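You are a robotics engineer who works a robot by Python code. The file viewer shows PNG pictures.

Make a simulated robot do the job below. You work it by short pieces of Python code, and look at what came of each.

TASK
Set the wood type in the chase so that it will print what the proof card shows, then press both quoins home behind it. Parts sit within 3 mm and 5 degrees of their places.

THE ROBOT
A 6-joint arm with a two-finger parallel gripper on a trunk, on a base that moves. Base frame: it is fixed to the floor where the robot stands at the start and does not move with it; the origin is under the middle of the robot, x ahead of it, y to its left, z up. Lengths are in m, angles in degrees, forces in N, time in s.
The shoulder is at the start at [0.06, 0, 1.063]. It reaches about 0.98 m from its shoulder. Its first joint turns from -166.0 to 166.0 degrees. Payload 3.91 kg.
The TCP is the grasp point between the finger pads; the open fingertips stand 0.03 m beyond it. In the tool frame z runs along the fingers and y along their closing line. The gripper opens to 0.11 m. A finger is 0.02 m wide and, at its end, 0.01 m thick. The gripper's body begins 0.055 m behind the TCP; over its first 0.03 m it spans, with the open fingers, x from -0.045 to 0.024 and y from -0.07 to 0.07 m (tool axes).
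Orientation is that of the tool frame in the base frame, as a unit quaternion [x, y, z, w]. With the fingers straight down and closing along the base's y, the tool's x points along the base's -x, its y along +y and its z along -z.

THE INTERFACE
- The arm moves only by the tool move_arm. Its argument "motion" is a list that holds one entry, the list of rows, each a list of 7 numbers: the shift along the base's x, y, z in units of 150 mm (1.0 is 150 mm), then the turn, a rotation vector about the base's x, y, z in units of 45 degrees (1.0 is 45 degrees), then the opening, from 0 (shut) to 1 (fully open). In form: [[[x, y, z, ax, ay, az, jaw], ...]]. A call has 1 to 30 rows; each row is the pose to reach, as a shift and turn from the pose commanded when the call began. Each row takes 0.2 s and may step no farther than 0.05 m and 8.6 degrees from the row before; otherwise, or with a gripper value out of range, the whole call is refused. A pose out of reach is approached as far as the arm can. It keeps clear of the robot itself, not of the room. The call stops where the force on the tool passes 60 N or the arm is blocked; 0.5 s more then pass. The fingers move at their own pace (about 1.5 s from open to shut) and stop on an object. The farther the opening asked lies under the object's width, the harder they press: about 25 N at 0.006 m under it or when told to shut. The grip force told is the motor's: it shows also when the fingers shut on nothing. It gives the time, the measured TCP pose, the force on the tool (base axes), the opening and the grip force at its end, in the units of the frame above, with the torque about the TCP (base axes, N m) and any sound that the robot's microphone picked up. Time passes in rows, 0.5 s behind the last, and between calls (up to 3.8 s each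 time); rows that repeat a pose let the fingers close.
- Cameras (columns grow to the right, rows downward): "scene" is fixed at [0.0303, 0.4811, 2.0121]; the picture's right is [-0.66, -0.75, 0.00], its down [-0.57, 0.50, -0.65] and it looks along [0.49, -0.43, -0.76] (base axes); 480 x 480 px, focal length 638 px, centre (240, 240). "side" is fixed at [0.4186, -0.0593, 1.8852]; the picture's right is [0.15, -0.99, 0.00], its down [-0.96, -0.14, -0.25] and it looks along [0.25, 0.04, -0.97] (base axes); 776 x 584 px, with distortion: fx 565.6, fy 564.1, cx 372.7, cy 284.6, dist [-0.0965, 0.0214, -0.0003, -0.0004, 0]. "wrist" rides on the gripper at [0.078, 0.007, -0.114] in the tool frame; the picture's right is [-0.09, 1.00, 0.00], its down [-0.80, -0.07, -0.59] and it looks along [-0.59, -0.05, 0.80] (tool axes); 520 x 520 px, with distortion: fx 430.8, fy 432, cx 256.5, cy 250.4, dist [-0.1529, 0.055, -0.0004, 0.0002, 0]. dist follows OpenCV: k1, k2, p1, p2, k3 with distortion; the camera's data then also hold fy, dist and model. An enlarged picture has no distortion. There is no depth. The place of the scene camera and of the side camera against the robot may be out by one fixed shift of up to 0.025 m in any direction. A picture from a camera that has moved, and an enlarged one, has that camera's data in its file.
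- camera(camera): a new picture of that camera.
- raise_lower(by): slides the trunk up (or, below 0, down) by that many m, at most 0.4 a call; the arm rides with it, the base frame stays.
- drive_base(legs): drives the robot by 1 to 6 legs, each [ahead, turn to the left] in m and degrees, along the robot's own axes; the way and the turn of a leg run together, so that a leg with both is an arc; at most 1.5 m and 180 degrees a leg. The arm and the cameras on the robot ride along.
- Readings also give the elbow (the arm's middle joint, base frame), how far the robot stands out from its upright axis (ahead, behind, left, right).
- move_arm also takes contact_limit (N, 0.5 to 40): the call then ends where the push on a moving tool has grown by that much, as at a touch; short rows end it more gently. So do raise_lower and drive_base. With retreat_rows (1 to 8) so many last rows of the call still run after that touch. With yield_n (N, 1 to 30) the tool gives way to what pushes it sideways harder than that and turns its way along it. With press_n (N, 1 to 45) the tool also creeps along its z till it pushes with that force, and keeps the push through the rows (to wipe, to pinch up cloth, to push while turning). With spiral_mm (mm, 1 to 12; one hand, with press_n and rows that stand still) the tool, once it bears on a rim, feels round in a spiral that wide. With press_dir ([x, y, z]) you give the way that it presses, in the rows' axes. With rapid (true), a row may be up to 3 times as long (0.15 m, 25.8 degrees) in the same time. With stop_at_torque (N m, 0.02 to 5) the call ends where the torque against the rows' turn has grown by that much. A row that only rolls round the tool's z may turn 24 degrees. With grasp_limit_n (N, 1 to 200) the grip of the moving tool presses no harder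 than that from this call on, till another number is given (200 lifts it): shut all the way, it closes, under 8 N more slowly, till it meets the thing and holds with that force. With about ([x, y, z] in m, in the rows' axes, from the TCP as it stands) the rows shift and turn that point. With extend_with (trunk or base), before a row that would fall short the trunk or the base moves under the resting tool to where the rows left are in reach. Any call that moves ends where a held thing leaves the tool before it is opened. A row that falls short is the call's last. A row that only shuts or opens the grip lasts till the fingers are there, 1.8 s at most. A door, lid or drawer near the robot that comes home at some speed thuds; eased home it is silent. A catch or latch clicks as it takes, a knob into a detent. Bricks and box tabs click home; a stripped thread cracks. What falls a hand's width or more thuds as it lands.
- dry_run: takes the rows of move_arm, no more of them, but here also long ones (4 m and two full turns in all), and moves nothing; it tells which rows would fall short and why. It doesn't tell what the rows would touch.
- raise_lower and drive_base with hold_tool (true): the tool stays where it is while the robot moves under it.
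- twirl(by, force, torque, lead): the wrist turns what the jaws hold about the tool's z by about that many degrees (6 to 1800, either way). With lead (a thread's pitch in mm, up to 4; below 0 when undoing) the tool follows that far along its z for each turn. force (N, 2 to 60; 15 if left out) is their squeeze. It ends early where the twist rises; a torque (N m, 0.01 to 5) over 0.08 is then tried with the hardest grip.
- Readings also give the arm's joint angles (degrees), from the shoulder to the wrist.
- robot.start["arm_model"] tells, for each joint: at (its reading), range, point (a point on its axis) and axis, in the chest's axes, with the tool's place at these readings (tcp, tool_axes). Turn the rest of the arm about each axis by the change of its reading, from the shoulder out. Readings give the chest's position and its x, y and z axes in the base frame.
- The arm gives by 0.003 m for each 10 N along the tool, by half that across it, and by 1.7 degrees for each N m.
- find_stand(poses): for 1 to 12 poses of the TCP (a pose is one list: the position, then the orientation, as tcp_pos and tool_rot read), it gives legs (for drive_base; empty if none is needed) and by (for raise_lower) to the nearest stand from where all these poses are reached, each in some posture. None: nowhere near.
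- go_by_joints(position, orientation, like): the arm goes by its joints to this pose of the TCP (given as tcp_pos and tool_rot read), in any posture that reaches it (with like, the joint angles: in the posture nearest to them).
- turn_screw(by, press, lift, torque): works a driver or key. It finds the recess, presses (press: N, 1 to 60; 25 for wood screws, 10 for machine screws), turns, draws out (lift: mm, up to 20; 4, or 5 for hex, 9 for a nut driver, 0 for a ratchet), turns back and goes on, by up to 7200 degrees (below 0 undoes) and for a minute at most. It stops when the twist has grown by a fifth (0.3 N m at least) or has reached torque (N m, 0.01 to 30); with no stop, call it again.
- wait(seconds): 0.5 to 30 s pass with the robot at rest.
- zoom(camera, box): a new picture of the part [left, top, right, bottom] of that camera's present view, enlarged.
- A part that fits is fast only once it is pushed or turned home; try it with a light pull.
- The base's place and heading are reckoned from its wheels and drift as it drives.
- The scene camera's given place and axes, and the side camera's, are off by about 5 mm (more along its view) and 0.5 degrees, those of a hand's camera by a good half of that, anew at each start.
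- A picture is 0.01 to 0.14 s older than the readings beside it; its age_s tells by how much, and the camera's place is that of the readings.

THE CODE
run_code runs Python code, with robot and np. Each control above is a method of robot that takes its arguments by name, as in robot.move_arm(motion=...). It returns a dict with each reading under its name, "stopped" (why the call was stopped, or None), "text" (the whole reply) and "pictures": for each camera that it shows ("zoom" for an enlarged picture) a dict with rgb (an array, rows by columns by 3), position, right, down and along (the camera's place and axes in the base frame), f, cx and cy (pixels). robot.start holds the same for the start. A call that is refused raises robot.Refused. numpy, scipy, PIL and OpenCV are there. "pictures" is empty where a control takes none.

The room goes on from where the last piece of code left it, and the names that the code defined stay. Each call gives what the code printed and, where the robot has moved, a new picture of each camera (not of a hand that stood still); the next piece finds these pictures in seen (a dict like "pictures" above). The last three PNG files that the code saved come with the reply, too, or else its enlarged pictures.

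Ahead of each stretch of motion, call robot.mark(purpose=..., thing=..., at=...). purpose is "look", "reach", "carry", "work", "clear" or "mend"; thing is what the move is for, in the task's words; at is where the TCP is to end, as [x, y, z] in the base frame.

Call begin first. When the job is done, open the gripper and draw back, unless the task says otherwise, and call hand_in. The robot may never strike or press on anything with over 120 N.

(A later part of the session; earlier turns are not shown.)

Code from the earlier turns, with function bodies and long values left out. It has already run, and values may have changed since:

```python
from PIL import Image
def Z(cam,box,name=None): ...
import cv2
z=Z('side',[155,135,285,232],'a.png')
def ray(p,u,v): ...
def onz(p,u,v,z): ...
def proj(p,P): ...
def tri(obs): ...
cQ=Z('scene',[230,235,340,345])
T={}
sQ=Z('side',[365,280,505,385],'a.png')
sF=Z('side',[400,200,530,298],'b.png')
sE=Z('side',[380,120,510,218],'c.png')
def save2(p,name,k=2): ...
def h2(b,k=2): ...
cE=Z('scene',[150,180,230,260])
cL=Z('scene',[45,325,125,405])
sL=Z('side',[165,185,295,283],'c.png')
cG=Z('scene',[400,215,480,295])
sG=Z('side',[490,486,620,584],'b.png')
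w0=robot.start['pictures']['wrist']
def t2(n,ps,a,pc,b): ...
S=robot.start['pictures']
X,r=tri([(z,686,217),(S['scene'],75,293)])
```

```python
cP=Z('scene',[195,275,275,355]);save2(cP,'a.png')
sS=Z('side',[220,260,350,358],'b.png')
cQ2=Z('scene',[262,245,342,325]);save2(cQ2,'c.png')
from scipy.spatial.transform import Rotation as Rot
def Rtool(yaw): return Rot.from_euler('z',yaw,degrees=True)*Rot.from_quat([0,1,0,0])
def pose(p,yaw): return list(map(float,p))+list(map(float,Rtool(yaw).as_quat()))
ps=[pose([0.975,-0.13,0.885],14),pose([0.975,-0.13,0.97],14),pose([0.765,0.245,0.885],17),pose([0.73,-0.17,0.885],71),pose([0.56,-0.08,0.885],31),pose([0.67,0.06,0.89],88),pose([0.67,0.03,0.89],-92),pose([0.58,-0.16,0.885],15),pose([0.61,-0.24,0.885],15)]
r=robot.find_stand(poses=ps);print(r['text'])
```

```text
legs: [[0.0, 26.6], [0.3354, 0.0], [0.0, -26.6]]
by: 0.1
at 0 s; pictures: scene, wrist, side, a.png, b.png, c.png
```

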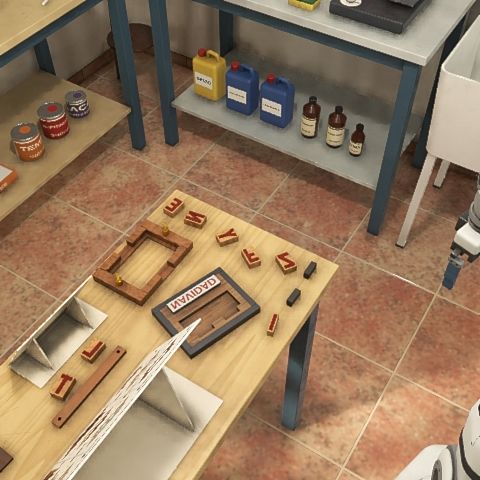

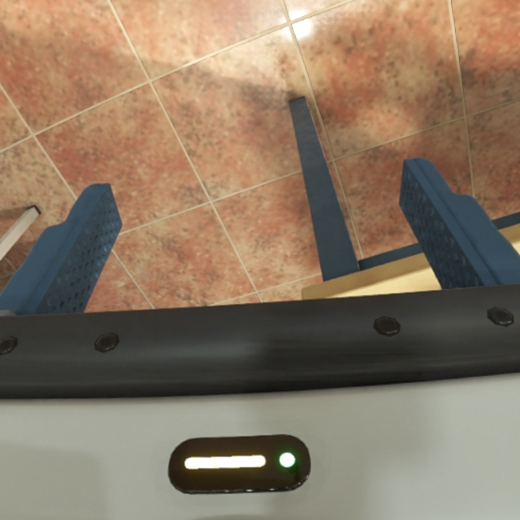

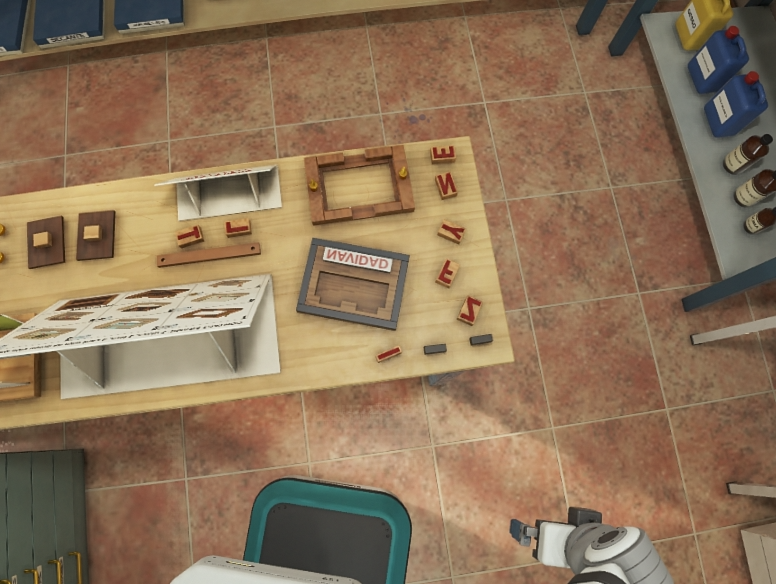

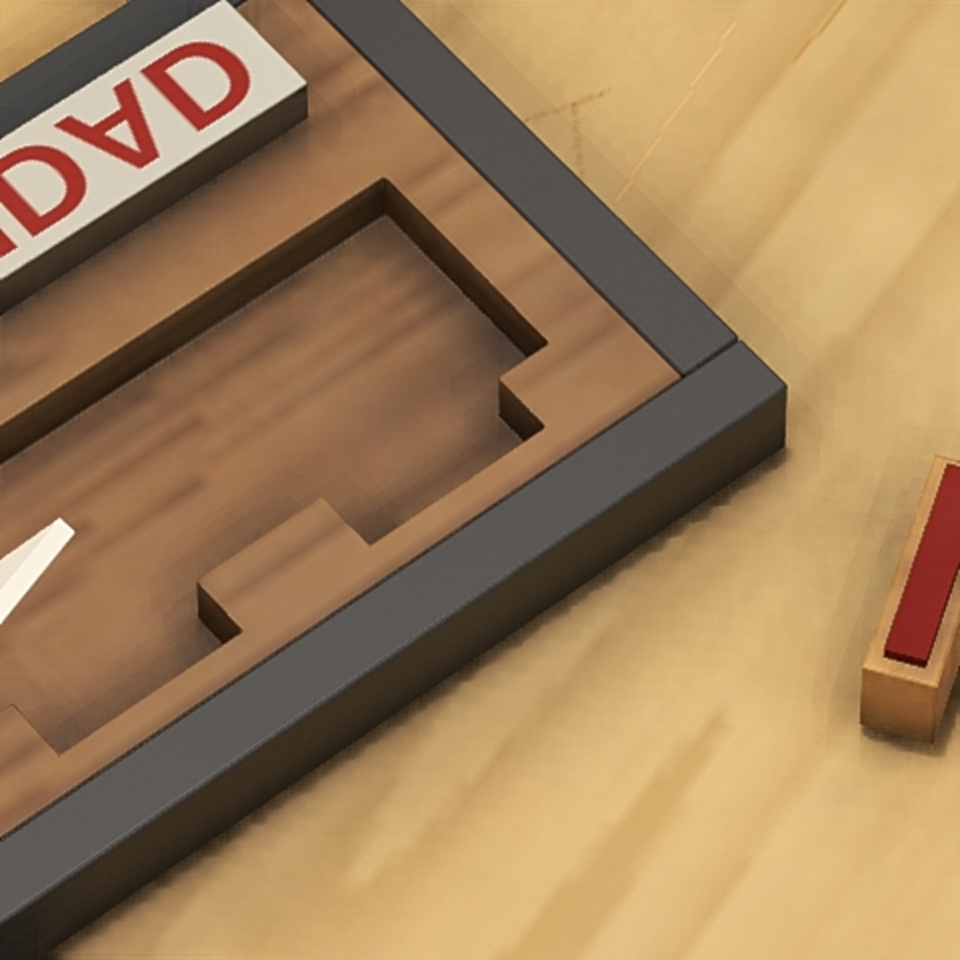

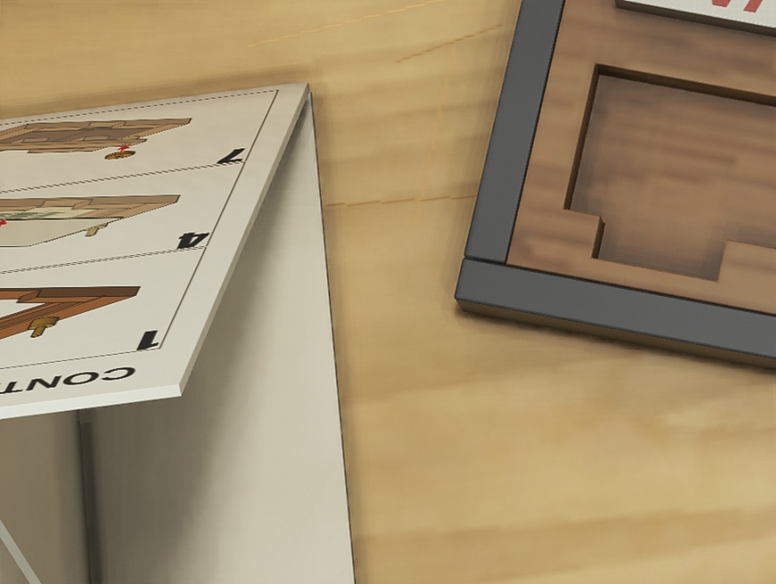

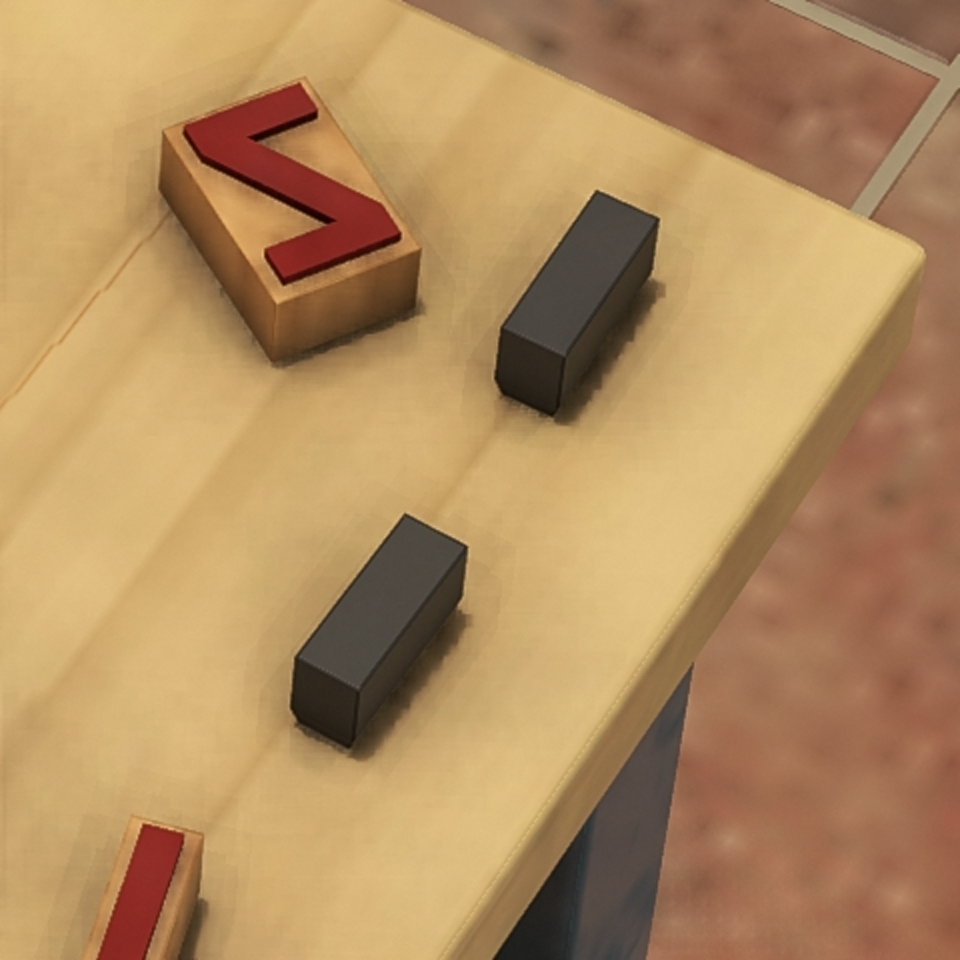

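```python
def vh(p,top,bot,ztop):
    X=onz(p,*top,ztop)
    hs=np.linspace(0,0.04,401)
    e=[np.linalg.norm(proj(p,X-[0,0,h])[0]-bot) for h in hs]
    return round(hs[int(np.argmin(e))],4),round(min(e),2)
print('pocket',vh(cP,h2((385,178)),h2((385,214)),0.8645),vh(cP,h2((499,379)),h2((499,415)),0.8645),vh(cP,h2((198,583)),h2((198,618)),0.8645))
print('nav',vh(cP,h2((307,84)),h2((307,119)),0.876))
print('chase',vh(cP,h2((787,385)),h2((786,445)),0.865))
print('I',vh(cP,h2((862,667)),h2((861,723)),0.866))
print('Z',vh(cQ2,h2((276,304)),h2((274,362)),0.868),'relief',vh(cQ2,h2((285,277)),h2((285,284)),0.870))
print('Q',vh(cQ2,h2((358,687)),h2((352,747)),0.868),vh(cQ2,h2((565,355)),h2((556,415)),0.870))
t2('signTop',sS,(180,385),cP,(62,519));t2('signTop2',sS,(182,396),cP,(74,532))
for zz in (0.25,0.3,0.35,0.4): print('base front',zz,onz(S['side'],330,479,zz),onz(S['side'],250,545,zz),onz(S['side'],411,530,zz))
for zz in (0.9,1.0,1.1,1.2): print('trunk front',zz,onz(S['side'],215,556,zz),onz(S['side'],360,582,zz))
print('leg',onz(S['scene'],290,428,0.0))
print(robot.dry_run(motion=[[[ (0.8-0.3208)/0.15,(-0.13+0.3529)/0.15,(0.885-1.0651)/0.15,0,0,14/45,1]]])['text'])
print(robot.dry_run(motion=[[[ (0.78-0.3208)/0.15,(-0.13+0.3529)/0.15,(0.885-1.0651)/0.15,0,0,14/45,1]]])['text'])
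Z('side',[150,440,450,584],'a.png');save2(Z('scene',[330,330,480,480]),'b.png',1)
```

```text
pocket (np.float64(0.0114), np.float64(0.38)) (np.float64(0.0116), np.float64(0.04)) (np.float64(0.0114), np.float64(0.97))
nav (np.float64(0.0109), np.float64(0.58))
chase (np.float64(0.0193), np.float64(0.86))
I (np.float64(0.0184), np.float64(1.22))
Z (np.float64(0.018), np.float64(1.59)) relief (np.float64(0.0023), np.float64(0.4))
Q (np.float64(0.0192), np.float64(0.27)) (np.float64(0.0188), np.float64(0.4))
signTop [0.535  0.1326 1.1031] [0.0013, 0.0013]
signTop2 [0.5328 0.1321 1.1017] [0.0011, 0.0011]
base front 0.25 [0.2691 0.0383 0.25  ] [0.0618 0.2262 0.25  ] [ 0.1674 -0.2022  0.25  ]
base front 0.3 [0.2737 0.0353 0.3   ] [0.0727 0.2175 0.3   ] [ 0.1751 -0.1978  0.3   ]
base front 0.35 [0.2782 0.0323 0.35  ] [0.0836 0.2088 0.35  ] [ 0.1828 -0.1934  0.35  ]
base front 0.4 [0.2828 0.0293 0.4   ] [0.0945 0.2    0.4   ] [ 0.1904 -0.1891  0.4   ]
trunk front 0.9 [0.1769 0.1668 0.9   ] [ 0.1746 -0.0746  0.9   ]
trunk front 1.0 [0.2014 0.1438 1.    ] [ 0.1994 -0.0731  1.    ]
trunk front 1.1 [0.226  0.1209 1.1   ] [ 0.2241 -0.0715  1.1   ]
trunk front 1.2 [0.2505 0.0979 1.2   ] [ 0.2489 -0.07    1.2   ]
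leg [ 0.6082 -0.2435  0.    ]
every row is in reach
every row is in reach
at 0 s; pictures: scene, wrist, side, a.png, b.png
```

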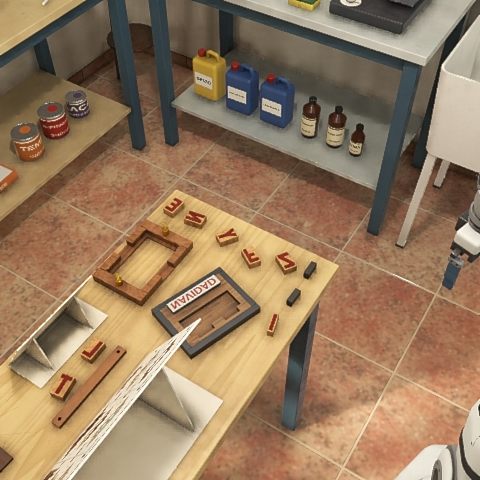

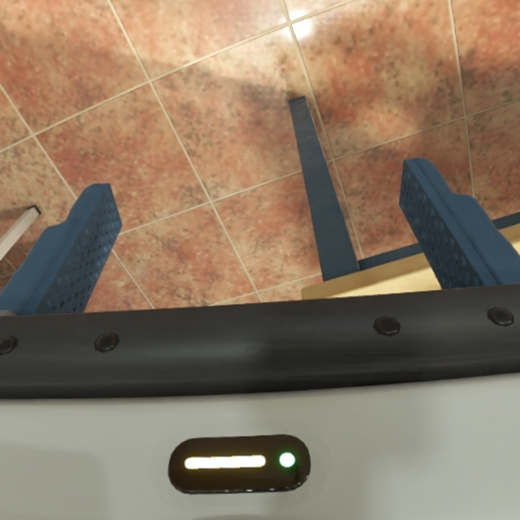

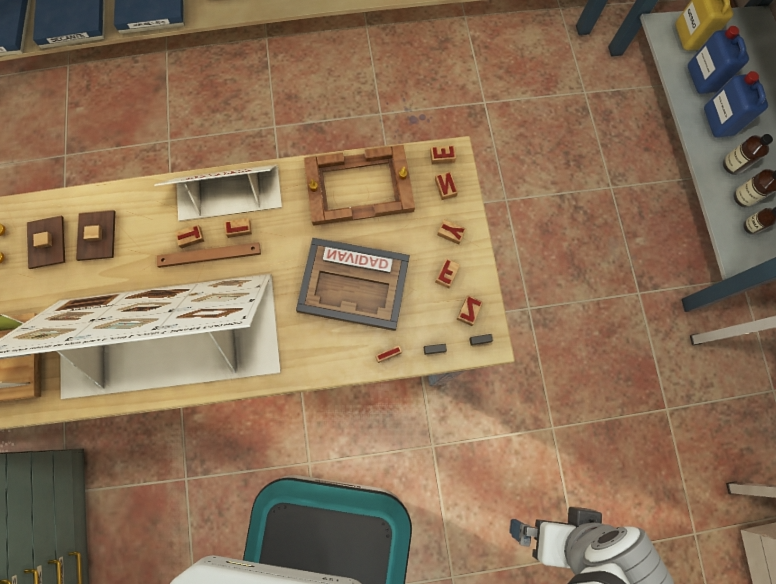

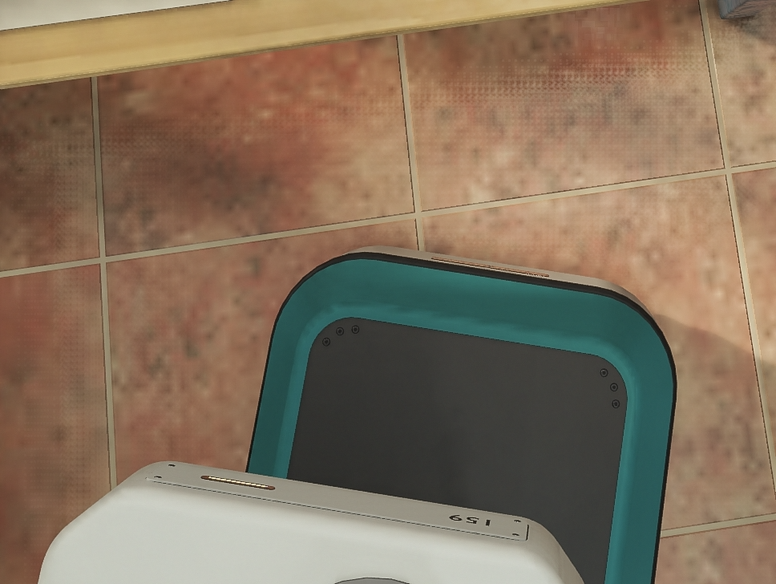

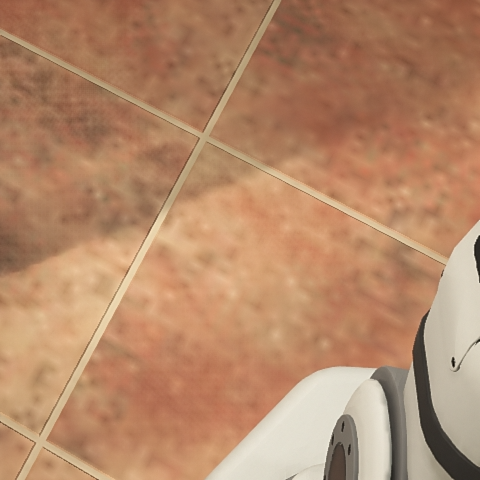

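```python
robot.mark(purpose="reach",thing="wood type",at=[0.52,-0.353,1.065])
r=robot.drive_base(legs=[[0.20,0]])
print(r['text'])
```

```text
time: 2.0
tcp_pos: [0.5169, -0.352, 1.066]
tool_rot: [-0.001, 1.0, 0.001, -0.001]
contact_force: [0.0, 0.4, 0.4]
torque: [-0.03, 0.02, -0.03]
gripper_width: 0.1098
grip_force: 0.1
joint angles: [53.4, 10.9, 0.0, 113.6, 0.0, 55.6, -53.4]
elbow: [0.3244, -0.0945, 1.449]
trunk travel left (down, up): [-0.488, 0.122]
robot x, y, heading: [0.1947, 0.0015, 0.3]
stands out: [0.379, 0.26, 0.263, 0.423]
chest position: [0.1953, -0.0006, 1.0632]
chest axes: [[1.0, 0.0015, -0.0006], [-0.0015, 1.0, 0.0], [0.0006, 0.0, 1.0]]
at 2 s; pictures: scene, wrist, side
```

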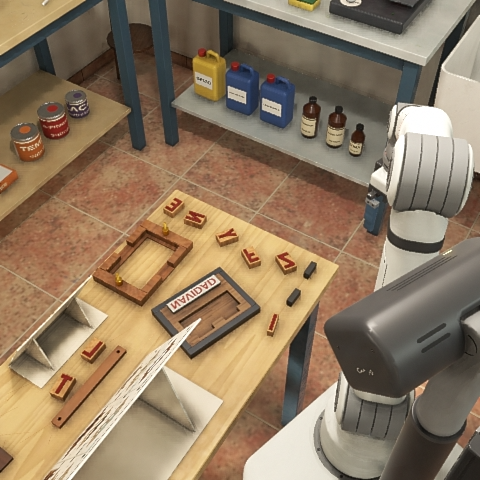

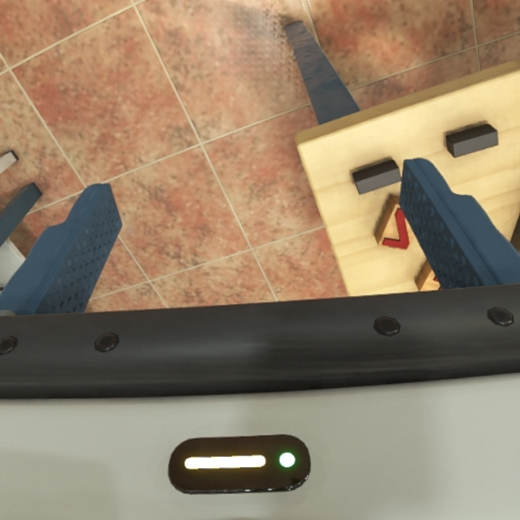

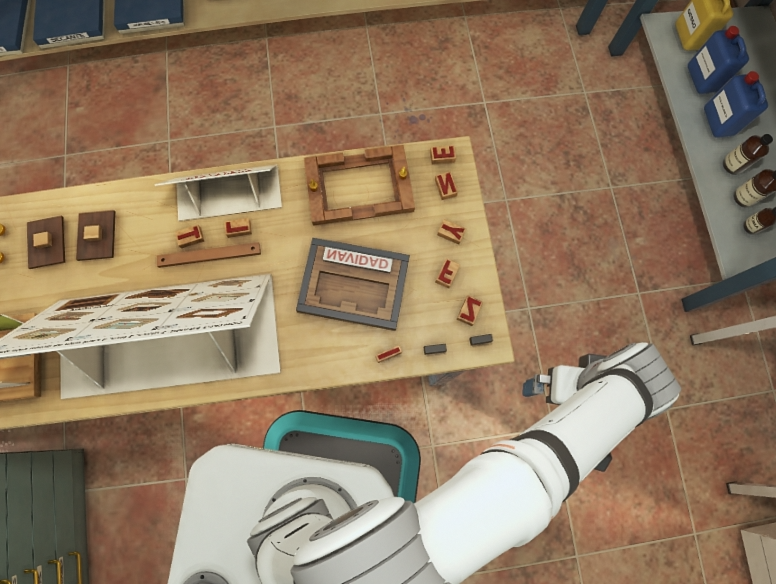

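```python
LOG=[]  # (name, zoom picture, reading)
last=r
def WZ(box,name=None,k=2):
    rr=robot.zoom(camera='wrist',box=box); p=rr['pictures']['zoom']
    p['tcp']=np.array(last['tcp_pos']);p['quat']=np.array(last['tool_rot']);p['w']=last['gripper_width']
    if name: save2(p,name,k)
    return p
w1q=WZ([340,90,510,260],'a.png')
w1l=WZ([60,165,150,255],'b.png')
w1r=WZ([375,140,465,230],'c.png')
print({a:b for a,b in w1q.items() if a!='rgb'})
Rm=Rot.from_quat(w1q['quat']).as_matrix()
print(Rm.T@(w1q['position']-w1q['tcp']),Rm.T@w1q['right'],Rm.T@w1q['down'],Rm.T@w1q['along'])
Rm=Rot.from_quat(robot.start['tool_rot']).as_matrix()
print(Rm.T@(w0['position']-robot.start['tcp_pos']),Rm.T@w0['right'],Rm.T@w0['down'],Rm.T@w0['along'])
```

```text
{'position': array([ 0.439 , -0.3461,  1.1791]), 'right': array([ 0.0858,  0.9963, -0.0015]), 'down': array([ 0.8015, -0.0681,  0.5942]), 'along': array([ 0.5918, -0.0523, -0.8044]), 'f': 1192.7, 'cx': -232.6, 'cy': 483.2, 'age_s': 0.043, 'tcp': array([ 0.5169, -0.352 ,  1.066 ]), 'quat': array([-0.001,  1.   ,  0.001, -0.001]), 'w': 0.1098}
[ 0.0781  0.0063 -0.1129] [-0.0878  0.9961  0.0033] [-0.8002 -0.0685 -0.5959] [-0.5933 -0.0551  0.8031]
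[ 0.0767  0.0068 -0.1141] [-0.0883  0.9961  0.0026] [-0.7998 -0.0693 -0.5962] [-0.5937 -0.0547  0.8028]
at 2 s; pictures: a.png, b.png, c.png
```

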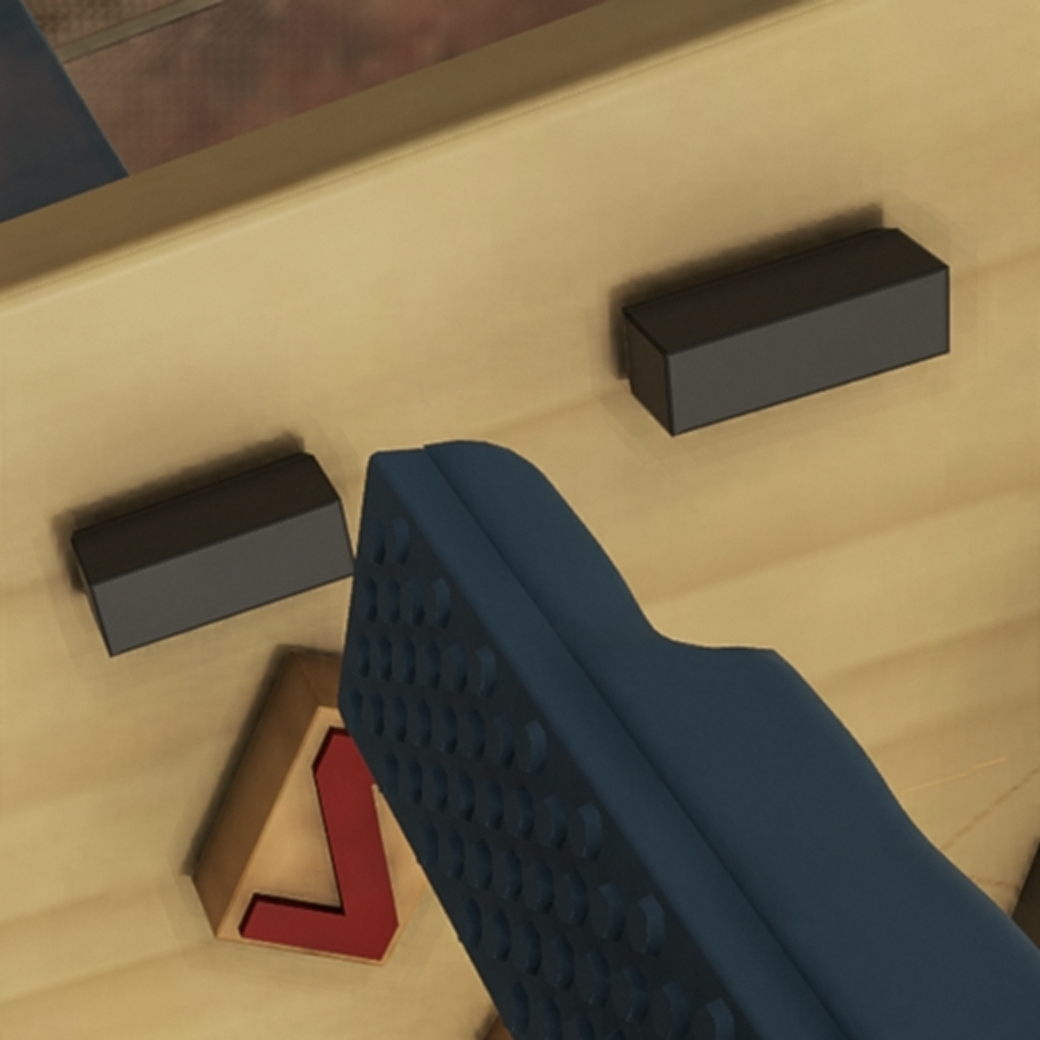

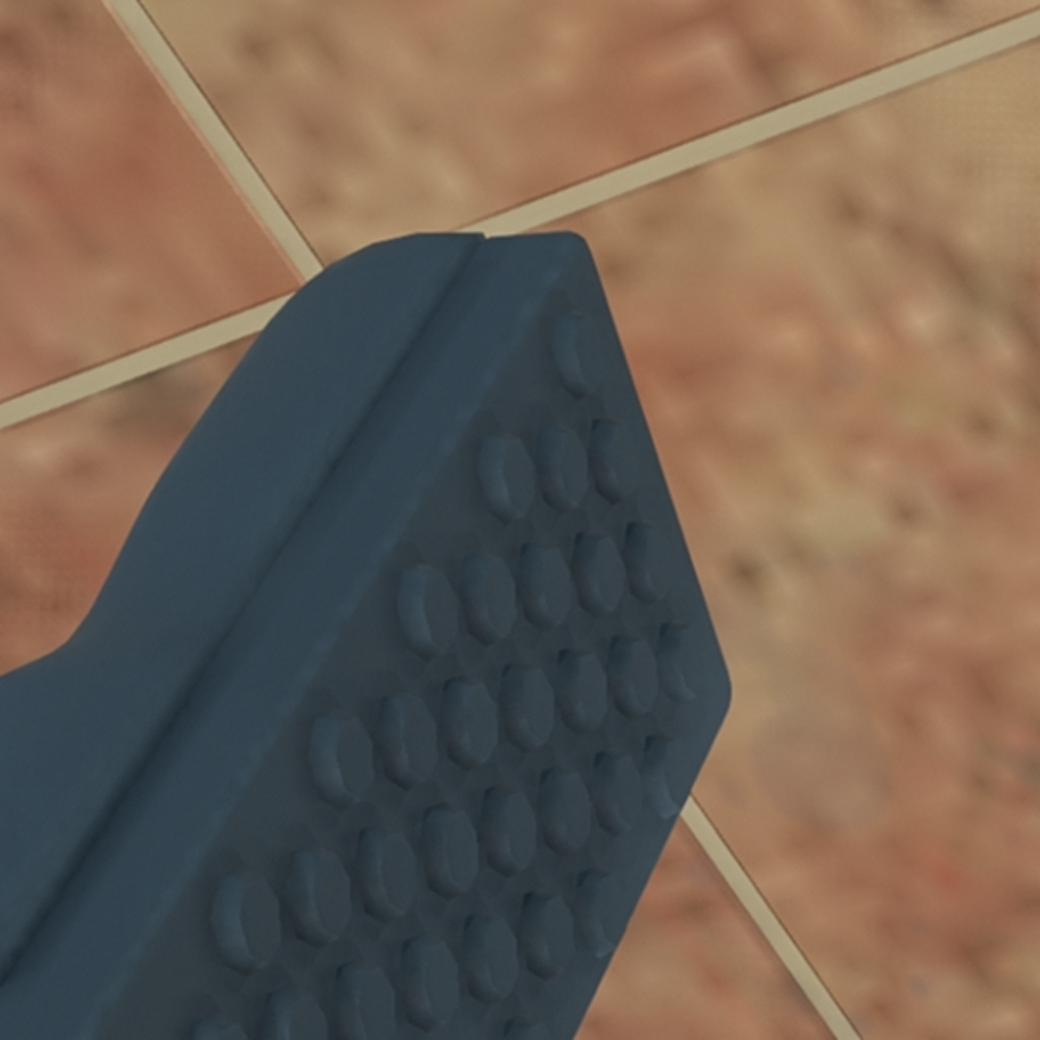

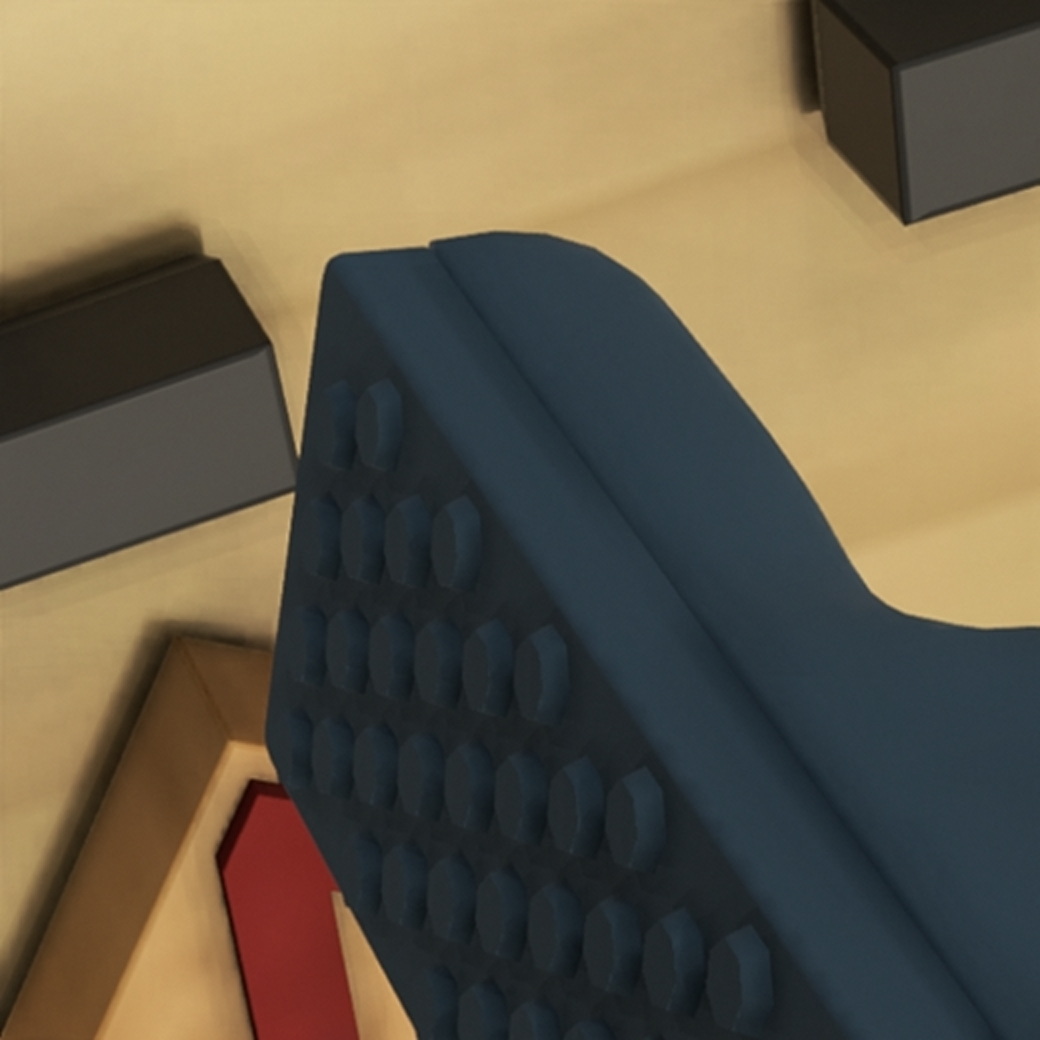

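```python
def totool(p):
    Rm=Rot.from_quat(p['quat']).as_matrix();q=dict(p)
    q['position']=Rm.T@(p['position']-p['tcp'])
    for k in('right','down','along'):q[k]=Rm.T@p[k]
    return q
for p,uv in((w1l,(583,230)),(w1l,(734,692)),(w1r,(328,256)),(w1r,(265,745))):
    print(onz(totool(p),*h2(uv),0.03))
obs={'Qa1':(949,353),'Qa2':(672,436),'Qa3':(667,353),'Qa4':(949,266),'Qb1':(353,574),'Qb2':(111,657),'Qb3':(91,585),'Qb4':(340,500),'Z2':(217,937),'Z3':(319,706)}
for zz in (0.86,0.868,0.876):
    D=np.array([onz(w1q,*h2(uv),zz)-T[k] for k,uv in obs.items()]);print(zz,D.mean(0),D.std(0))
from scipy.optimize import least_squares
f=lambda s:np.concatenate([proj(w1q,T[k]+s)[0]-h2(uv) for k,uv in obs.items()])
s=least_squares(f,[0,0,0]);print(s.x,s.fun)
```

```text
[ 0.0088 -0.056   0.03  ]
[-0.0102 -0.056   0.03  ]
[0.0089 0.0536 0.03  ]
[-0.0101  0.0536  0.03  ]
0.86 [ 0.0049 -0.0278 -0.0091] [0.0016 0.0015 0.0011]
0.868 [ 0.0006 -0.0308 -0.0011] [0.0023 0.0025 0.0011]
0.876 [-0.0036 -0.0338  0.0069] [0.003  0.0035 0.0011]
[ 0.0111 -0.0233 -0.0206] [-1.3153 -2.7717 -0.4634 -1.113  -1.4255 -0.5526 -1.3694 -1.2092  2.8318  0.6697 -0.8926  0.1881  1.4298  1.3877  3.1555  0.2767 -0.7671  2.4668 -1.1188
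  1.293 ]
at 2 s; pictures: none, as the robot has not moved
```

```python
cmd={'p':np.array([0.5165,-0.3525,1.0655]),'R':Rtool(0.05),'w':0.11}
HIST=[]
def yaw_of(R):
    m=R.as_matrix(); return np.degrees(np.arctan2(-m[1,0],-m[0,0]))
def bez(P,t):
    P=[np.array(q,float) for q in P]
    while len(P)>1: P=[(1-t)*a+t*b for a,b in zip(P[:-1],P[1:])]
    return P[0]
def plan(p,yaw=None,w=None,via=(),vmax=0.042,rot=(0,1),wspan=(0,1),n=None,hold=0,R=None):
    """rows along a Bezier curve with eased timing"""
    p=np.array(p,float);P=[cmd['p']]+list(via)+[p]
    ts=np.linspace(0,1,400);C=np.array([bez(P,t) for t in ts]);L=np.r_[0,np.cumsum(np.linalg.norm(np.diff(C,axis=0),axis=1))]
    R1=R if R is not None else (cmd['R'] if yaw is None else Rtool(yaw))
    rv=(R1*cmd['R'].inv()).as_rotvec()
    w1=cmd['w'] if w is None else w
    def prof(t,a=0.25):
        t=np.clip(t,0,1);v=1/(1-a)
        return np.where(t<a,v*t*t/(2*a),np.where(t>1-a,1-v*(1-t)**2/(2*a),v*(t-a/2)))
    for N in ([n] if n else range(2,31)):
        t=np.arange(1,N+1)/N;s=prof(t)*L[-1]
        Q=np.c_[[np.interp(s,L,C[:,i]) for i in range(3)]].T if L[-1]>1e-9 else np.tile(p,(N,1))
        fr=prof((t-rot[0])/(rot[1]-rot[0]));fw=np.clip((t-wspan[0])/(wspan[1]-wspan[0]),0,1)
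        st=np.linalg.norm(np.diff(np.vstack([cmd['p'],Q]),axis=0),axis=1).max()
        sr=np.diff(np.r_[0,fr]).max()*np.degrees(np.linalg.norm(rv))
        if st<=vmax and sr<=8.4: break
    rows=[list((Q[i]-cmd['p'])/0.15)+list(np.degrees(rv)*fr[i]/45)+[float(np.clip((cmd['w']+(w1-cmd['w'])*fw[i])/0.11,0,1))] for i in range(N)]
    rows+= [rows[-1]]*hold
    return [[float(x) for x in r_] for r_ in rows],dict(p=p,R=R1,w=w1),Q
def show(r):
    print('t',r['time'],'tcp',r['tcp_pos'],'yaw %.2f'%yaw_of(Rot.from_quat(r['tool_rot'])),'rot',r['tool_rot'],'F',r['contact_force'],'T',r['torque'],'w',r['gripper_width'],'g',r['grip_force'],'stop',r['stopped'])
    extra=[l for l in r['text'].split('\n') if not any(l.startswith(k) for k in('time','tcp_pos','tool_rot','contact_force','torque','gripper_width','grip_force','elbow','robot x','stands','chest axes','chest pos'))]
    print('   ',extra)
def run(rows,end,**kw):
    global last
    r=robot.move_arm(motion=[rows],**kw);last=r
    if r['stopped']: cmd.update(p=np.array(r['tcp_pos']),R=end['R'],w=end['w'])
    else: cmd.update(end)
    HIST.append((dict(cmd),{k:v for k,v in r.items() if k!='pictures'}))
    show(r);print('    cmd',cmd['p'],'err mm',(np.array(r['tcp_pos'])-cmd['p'])*1000);return r
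def go(p,yaw=None,w=None,kw={},**k):
    rows,end,Q=plan(p,yaw,w,**k);return run(rows,end,**kw)
tgt=[0.733,-0.179,0.985]
rows,end,Q=plan(tgt,70.7,0.064,via=[[0.70,-0.205,1.06]])
print(len(rows),robot.dry_run(motion=[rows])['text'])
robot.mark(purpose="reach",thing="wood type F",at=tgt)
r=run(rows,end)
```

```text
12 every row is in reach
t 4.9 tcp [0.734, -0.1798, 0.9842] yaw 70.78 rot [-0.579, 0.815, 0.001, -0.001] F [-0.2, 0.5, 0.0] T [0.0, -0.03, 0.01] w 0.0637 g 0.1 stop None
    ['joint angles: [20.6, 26.2, 0.0, 105.3, 0.0, 48.7, -91.4]', "joints allow a turn about the tool's z of: [260.0, -80.0]", 'trunk travel left (down, up): [-0.488, 0.122]']
    cmd [ 0.733 -0.179  0.985] err mm [ 1.  -0.8 -0.8]
at 5 s; pictures: scene, wrist, side
```

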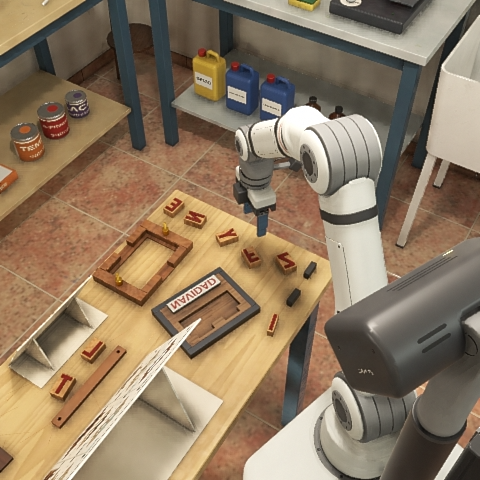

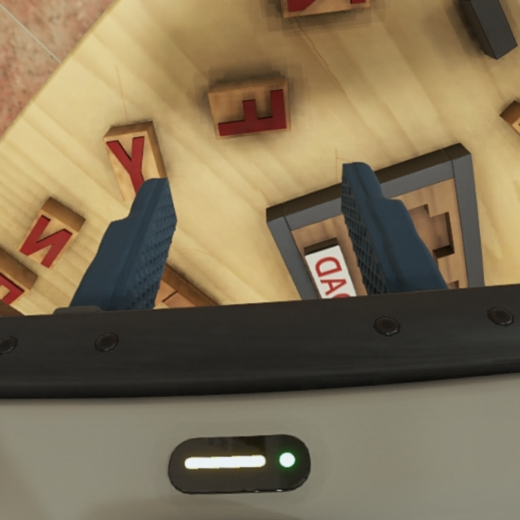

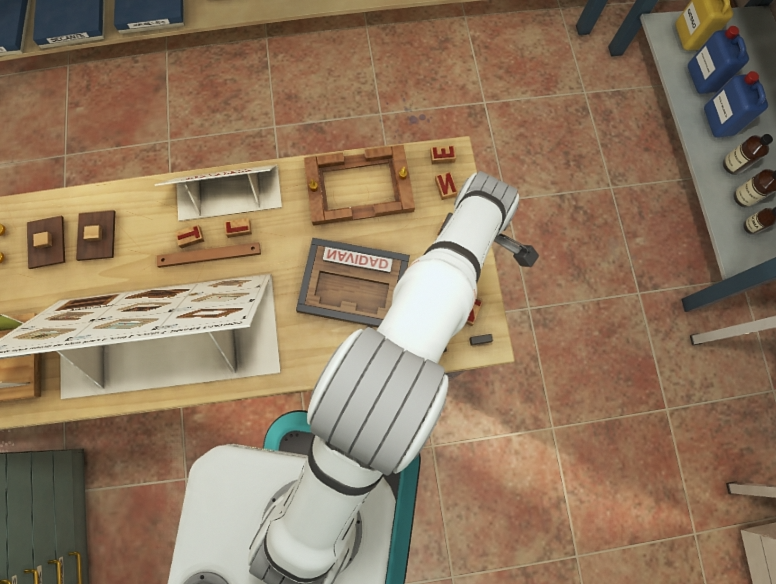

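```python
w2F=WZ([200,60,300,160],'a.png')
w2C=WZ([255,110,495,350],'b.png')
w2Q=WZ([400,0,520,120],'c.png')
print(totool(w2F)['position'],totool(w2F)['right'],totool(w2F)['along'])
```

```text
[ 0.0779  0.0074 -0.1113] [-0.0874  0.9962 -0.0002] [-0.5941 -0.0519  0.8027]
at 5 s; pictures: a.png, b.png, c.png
```

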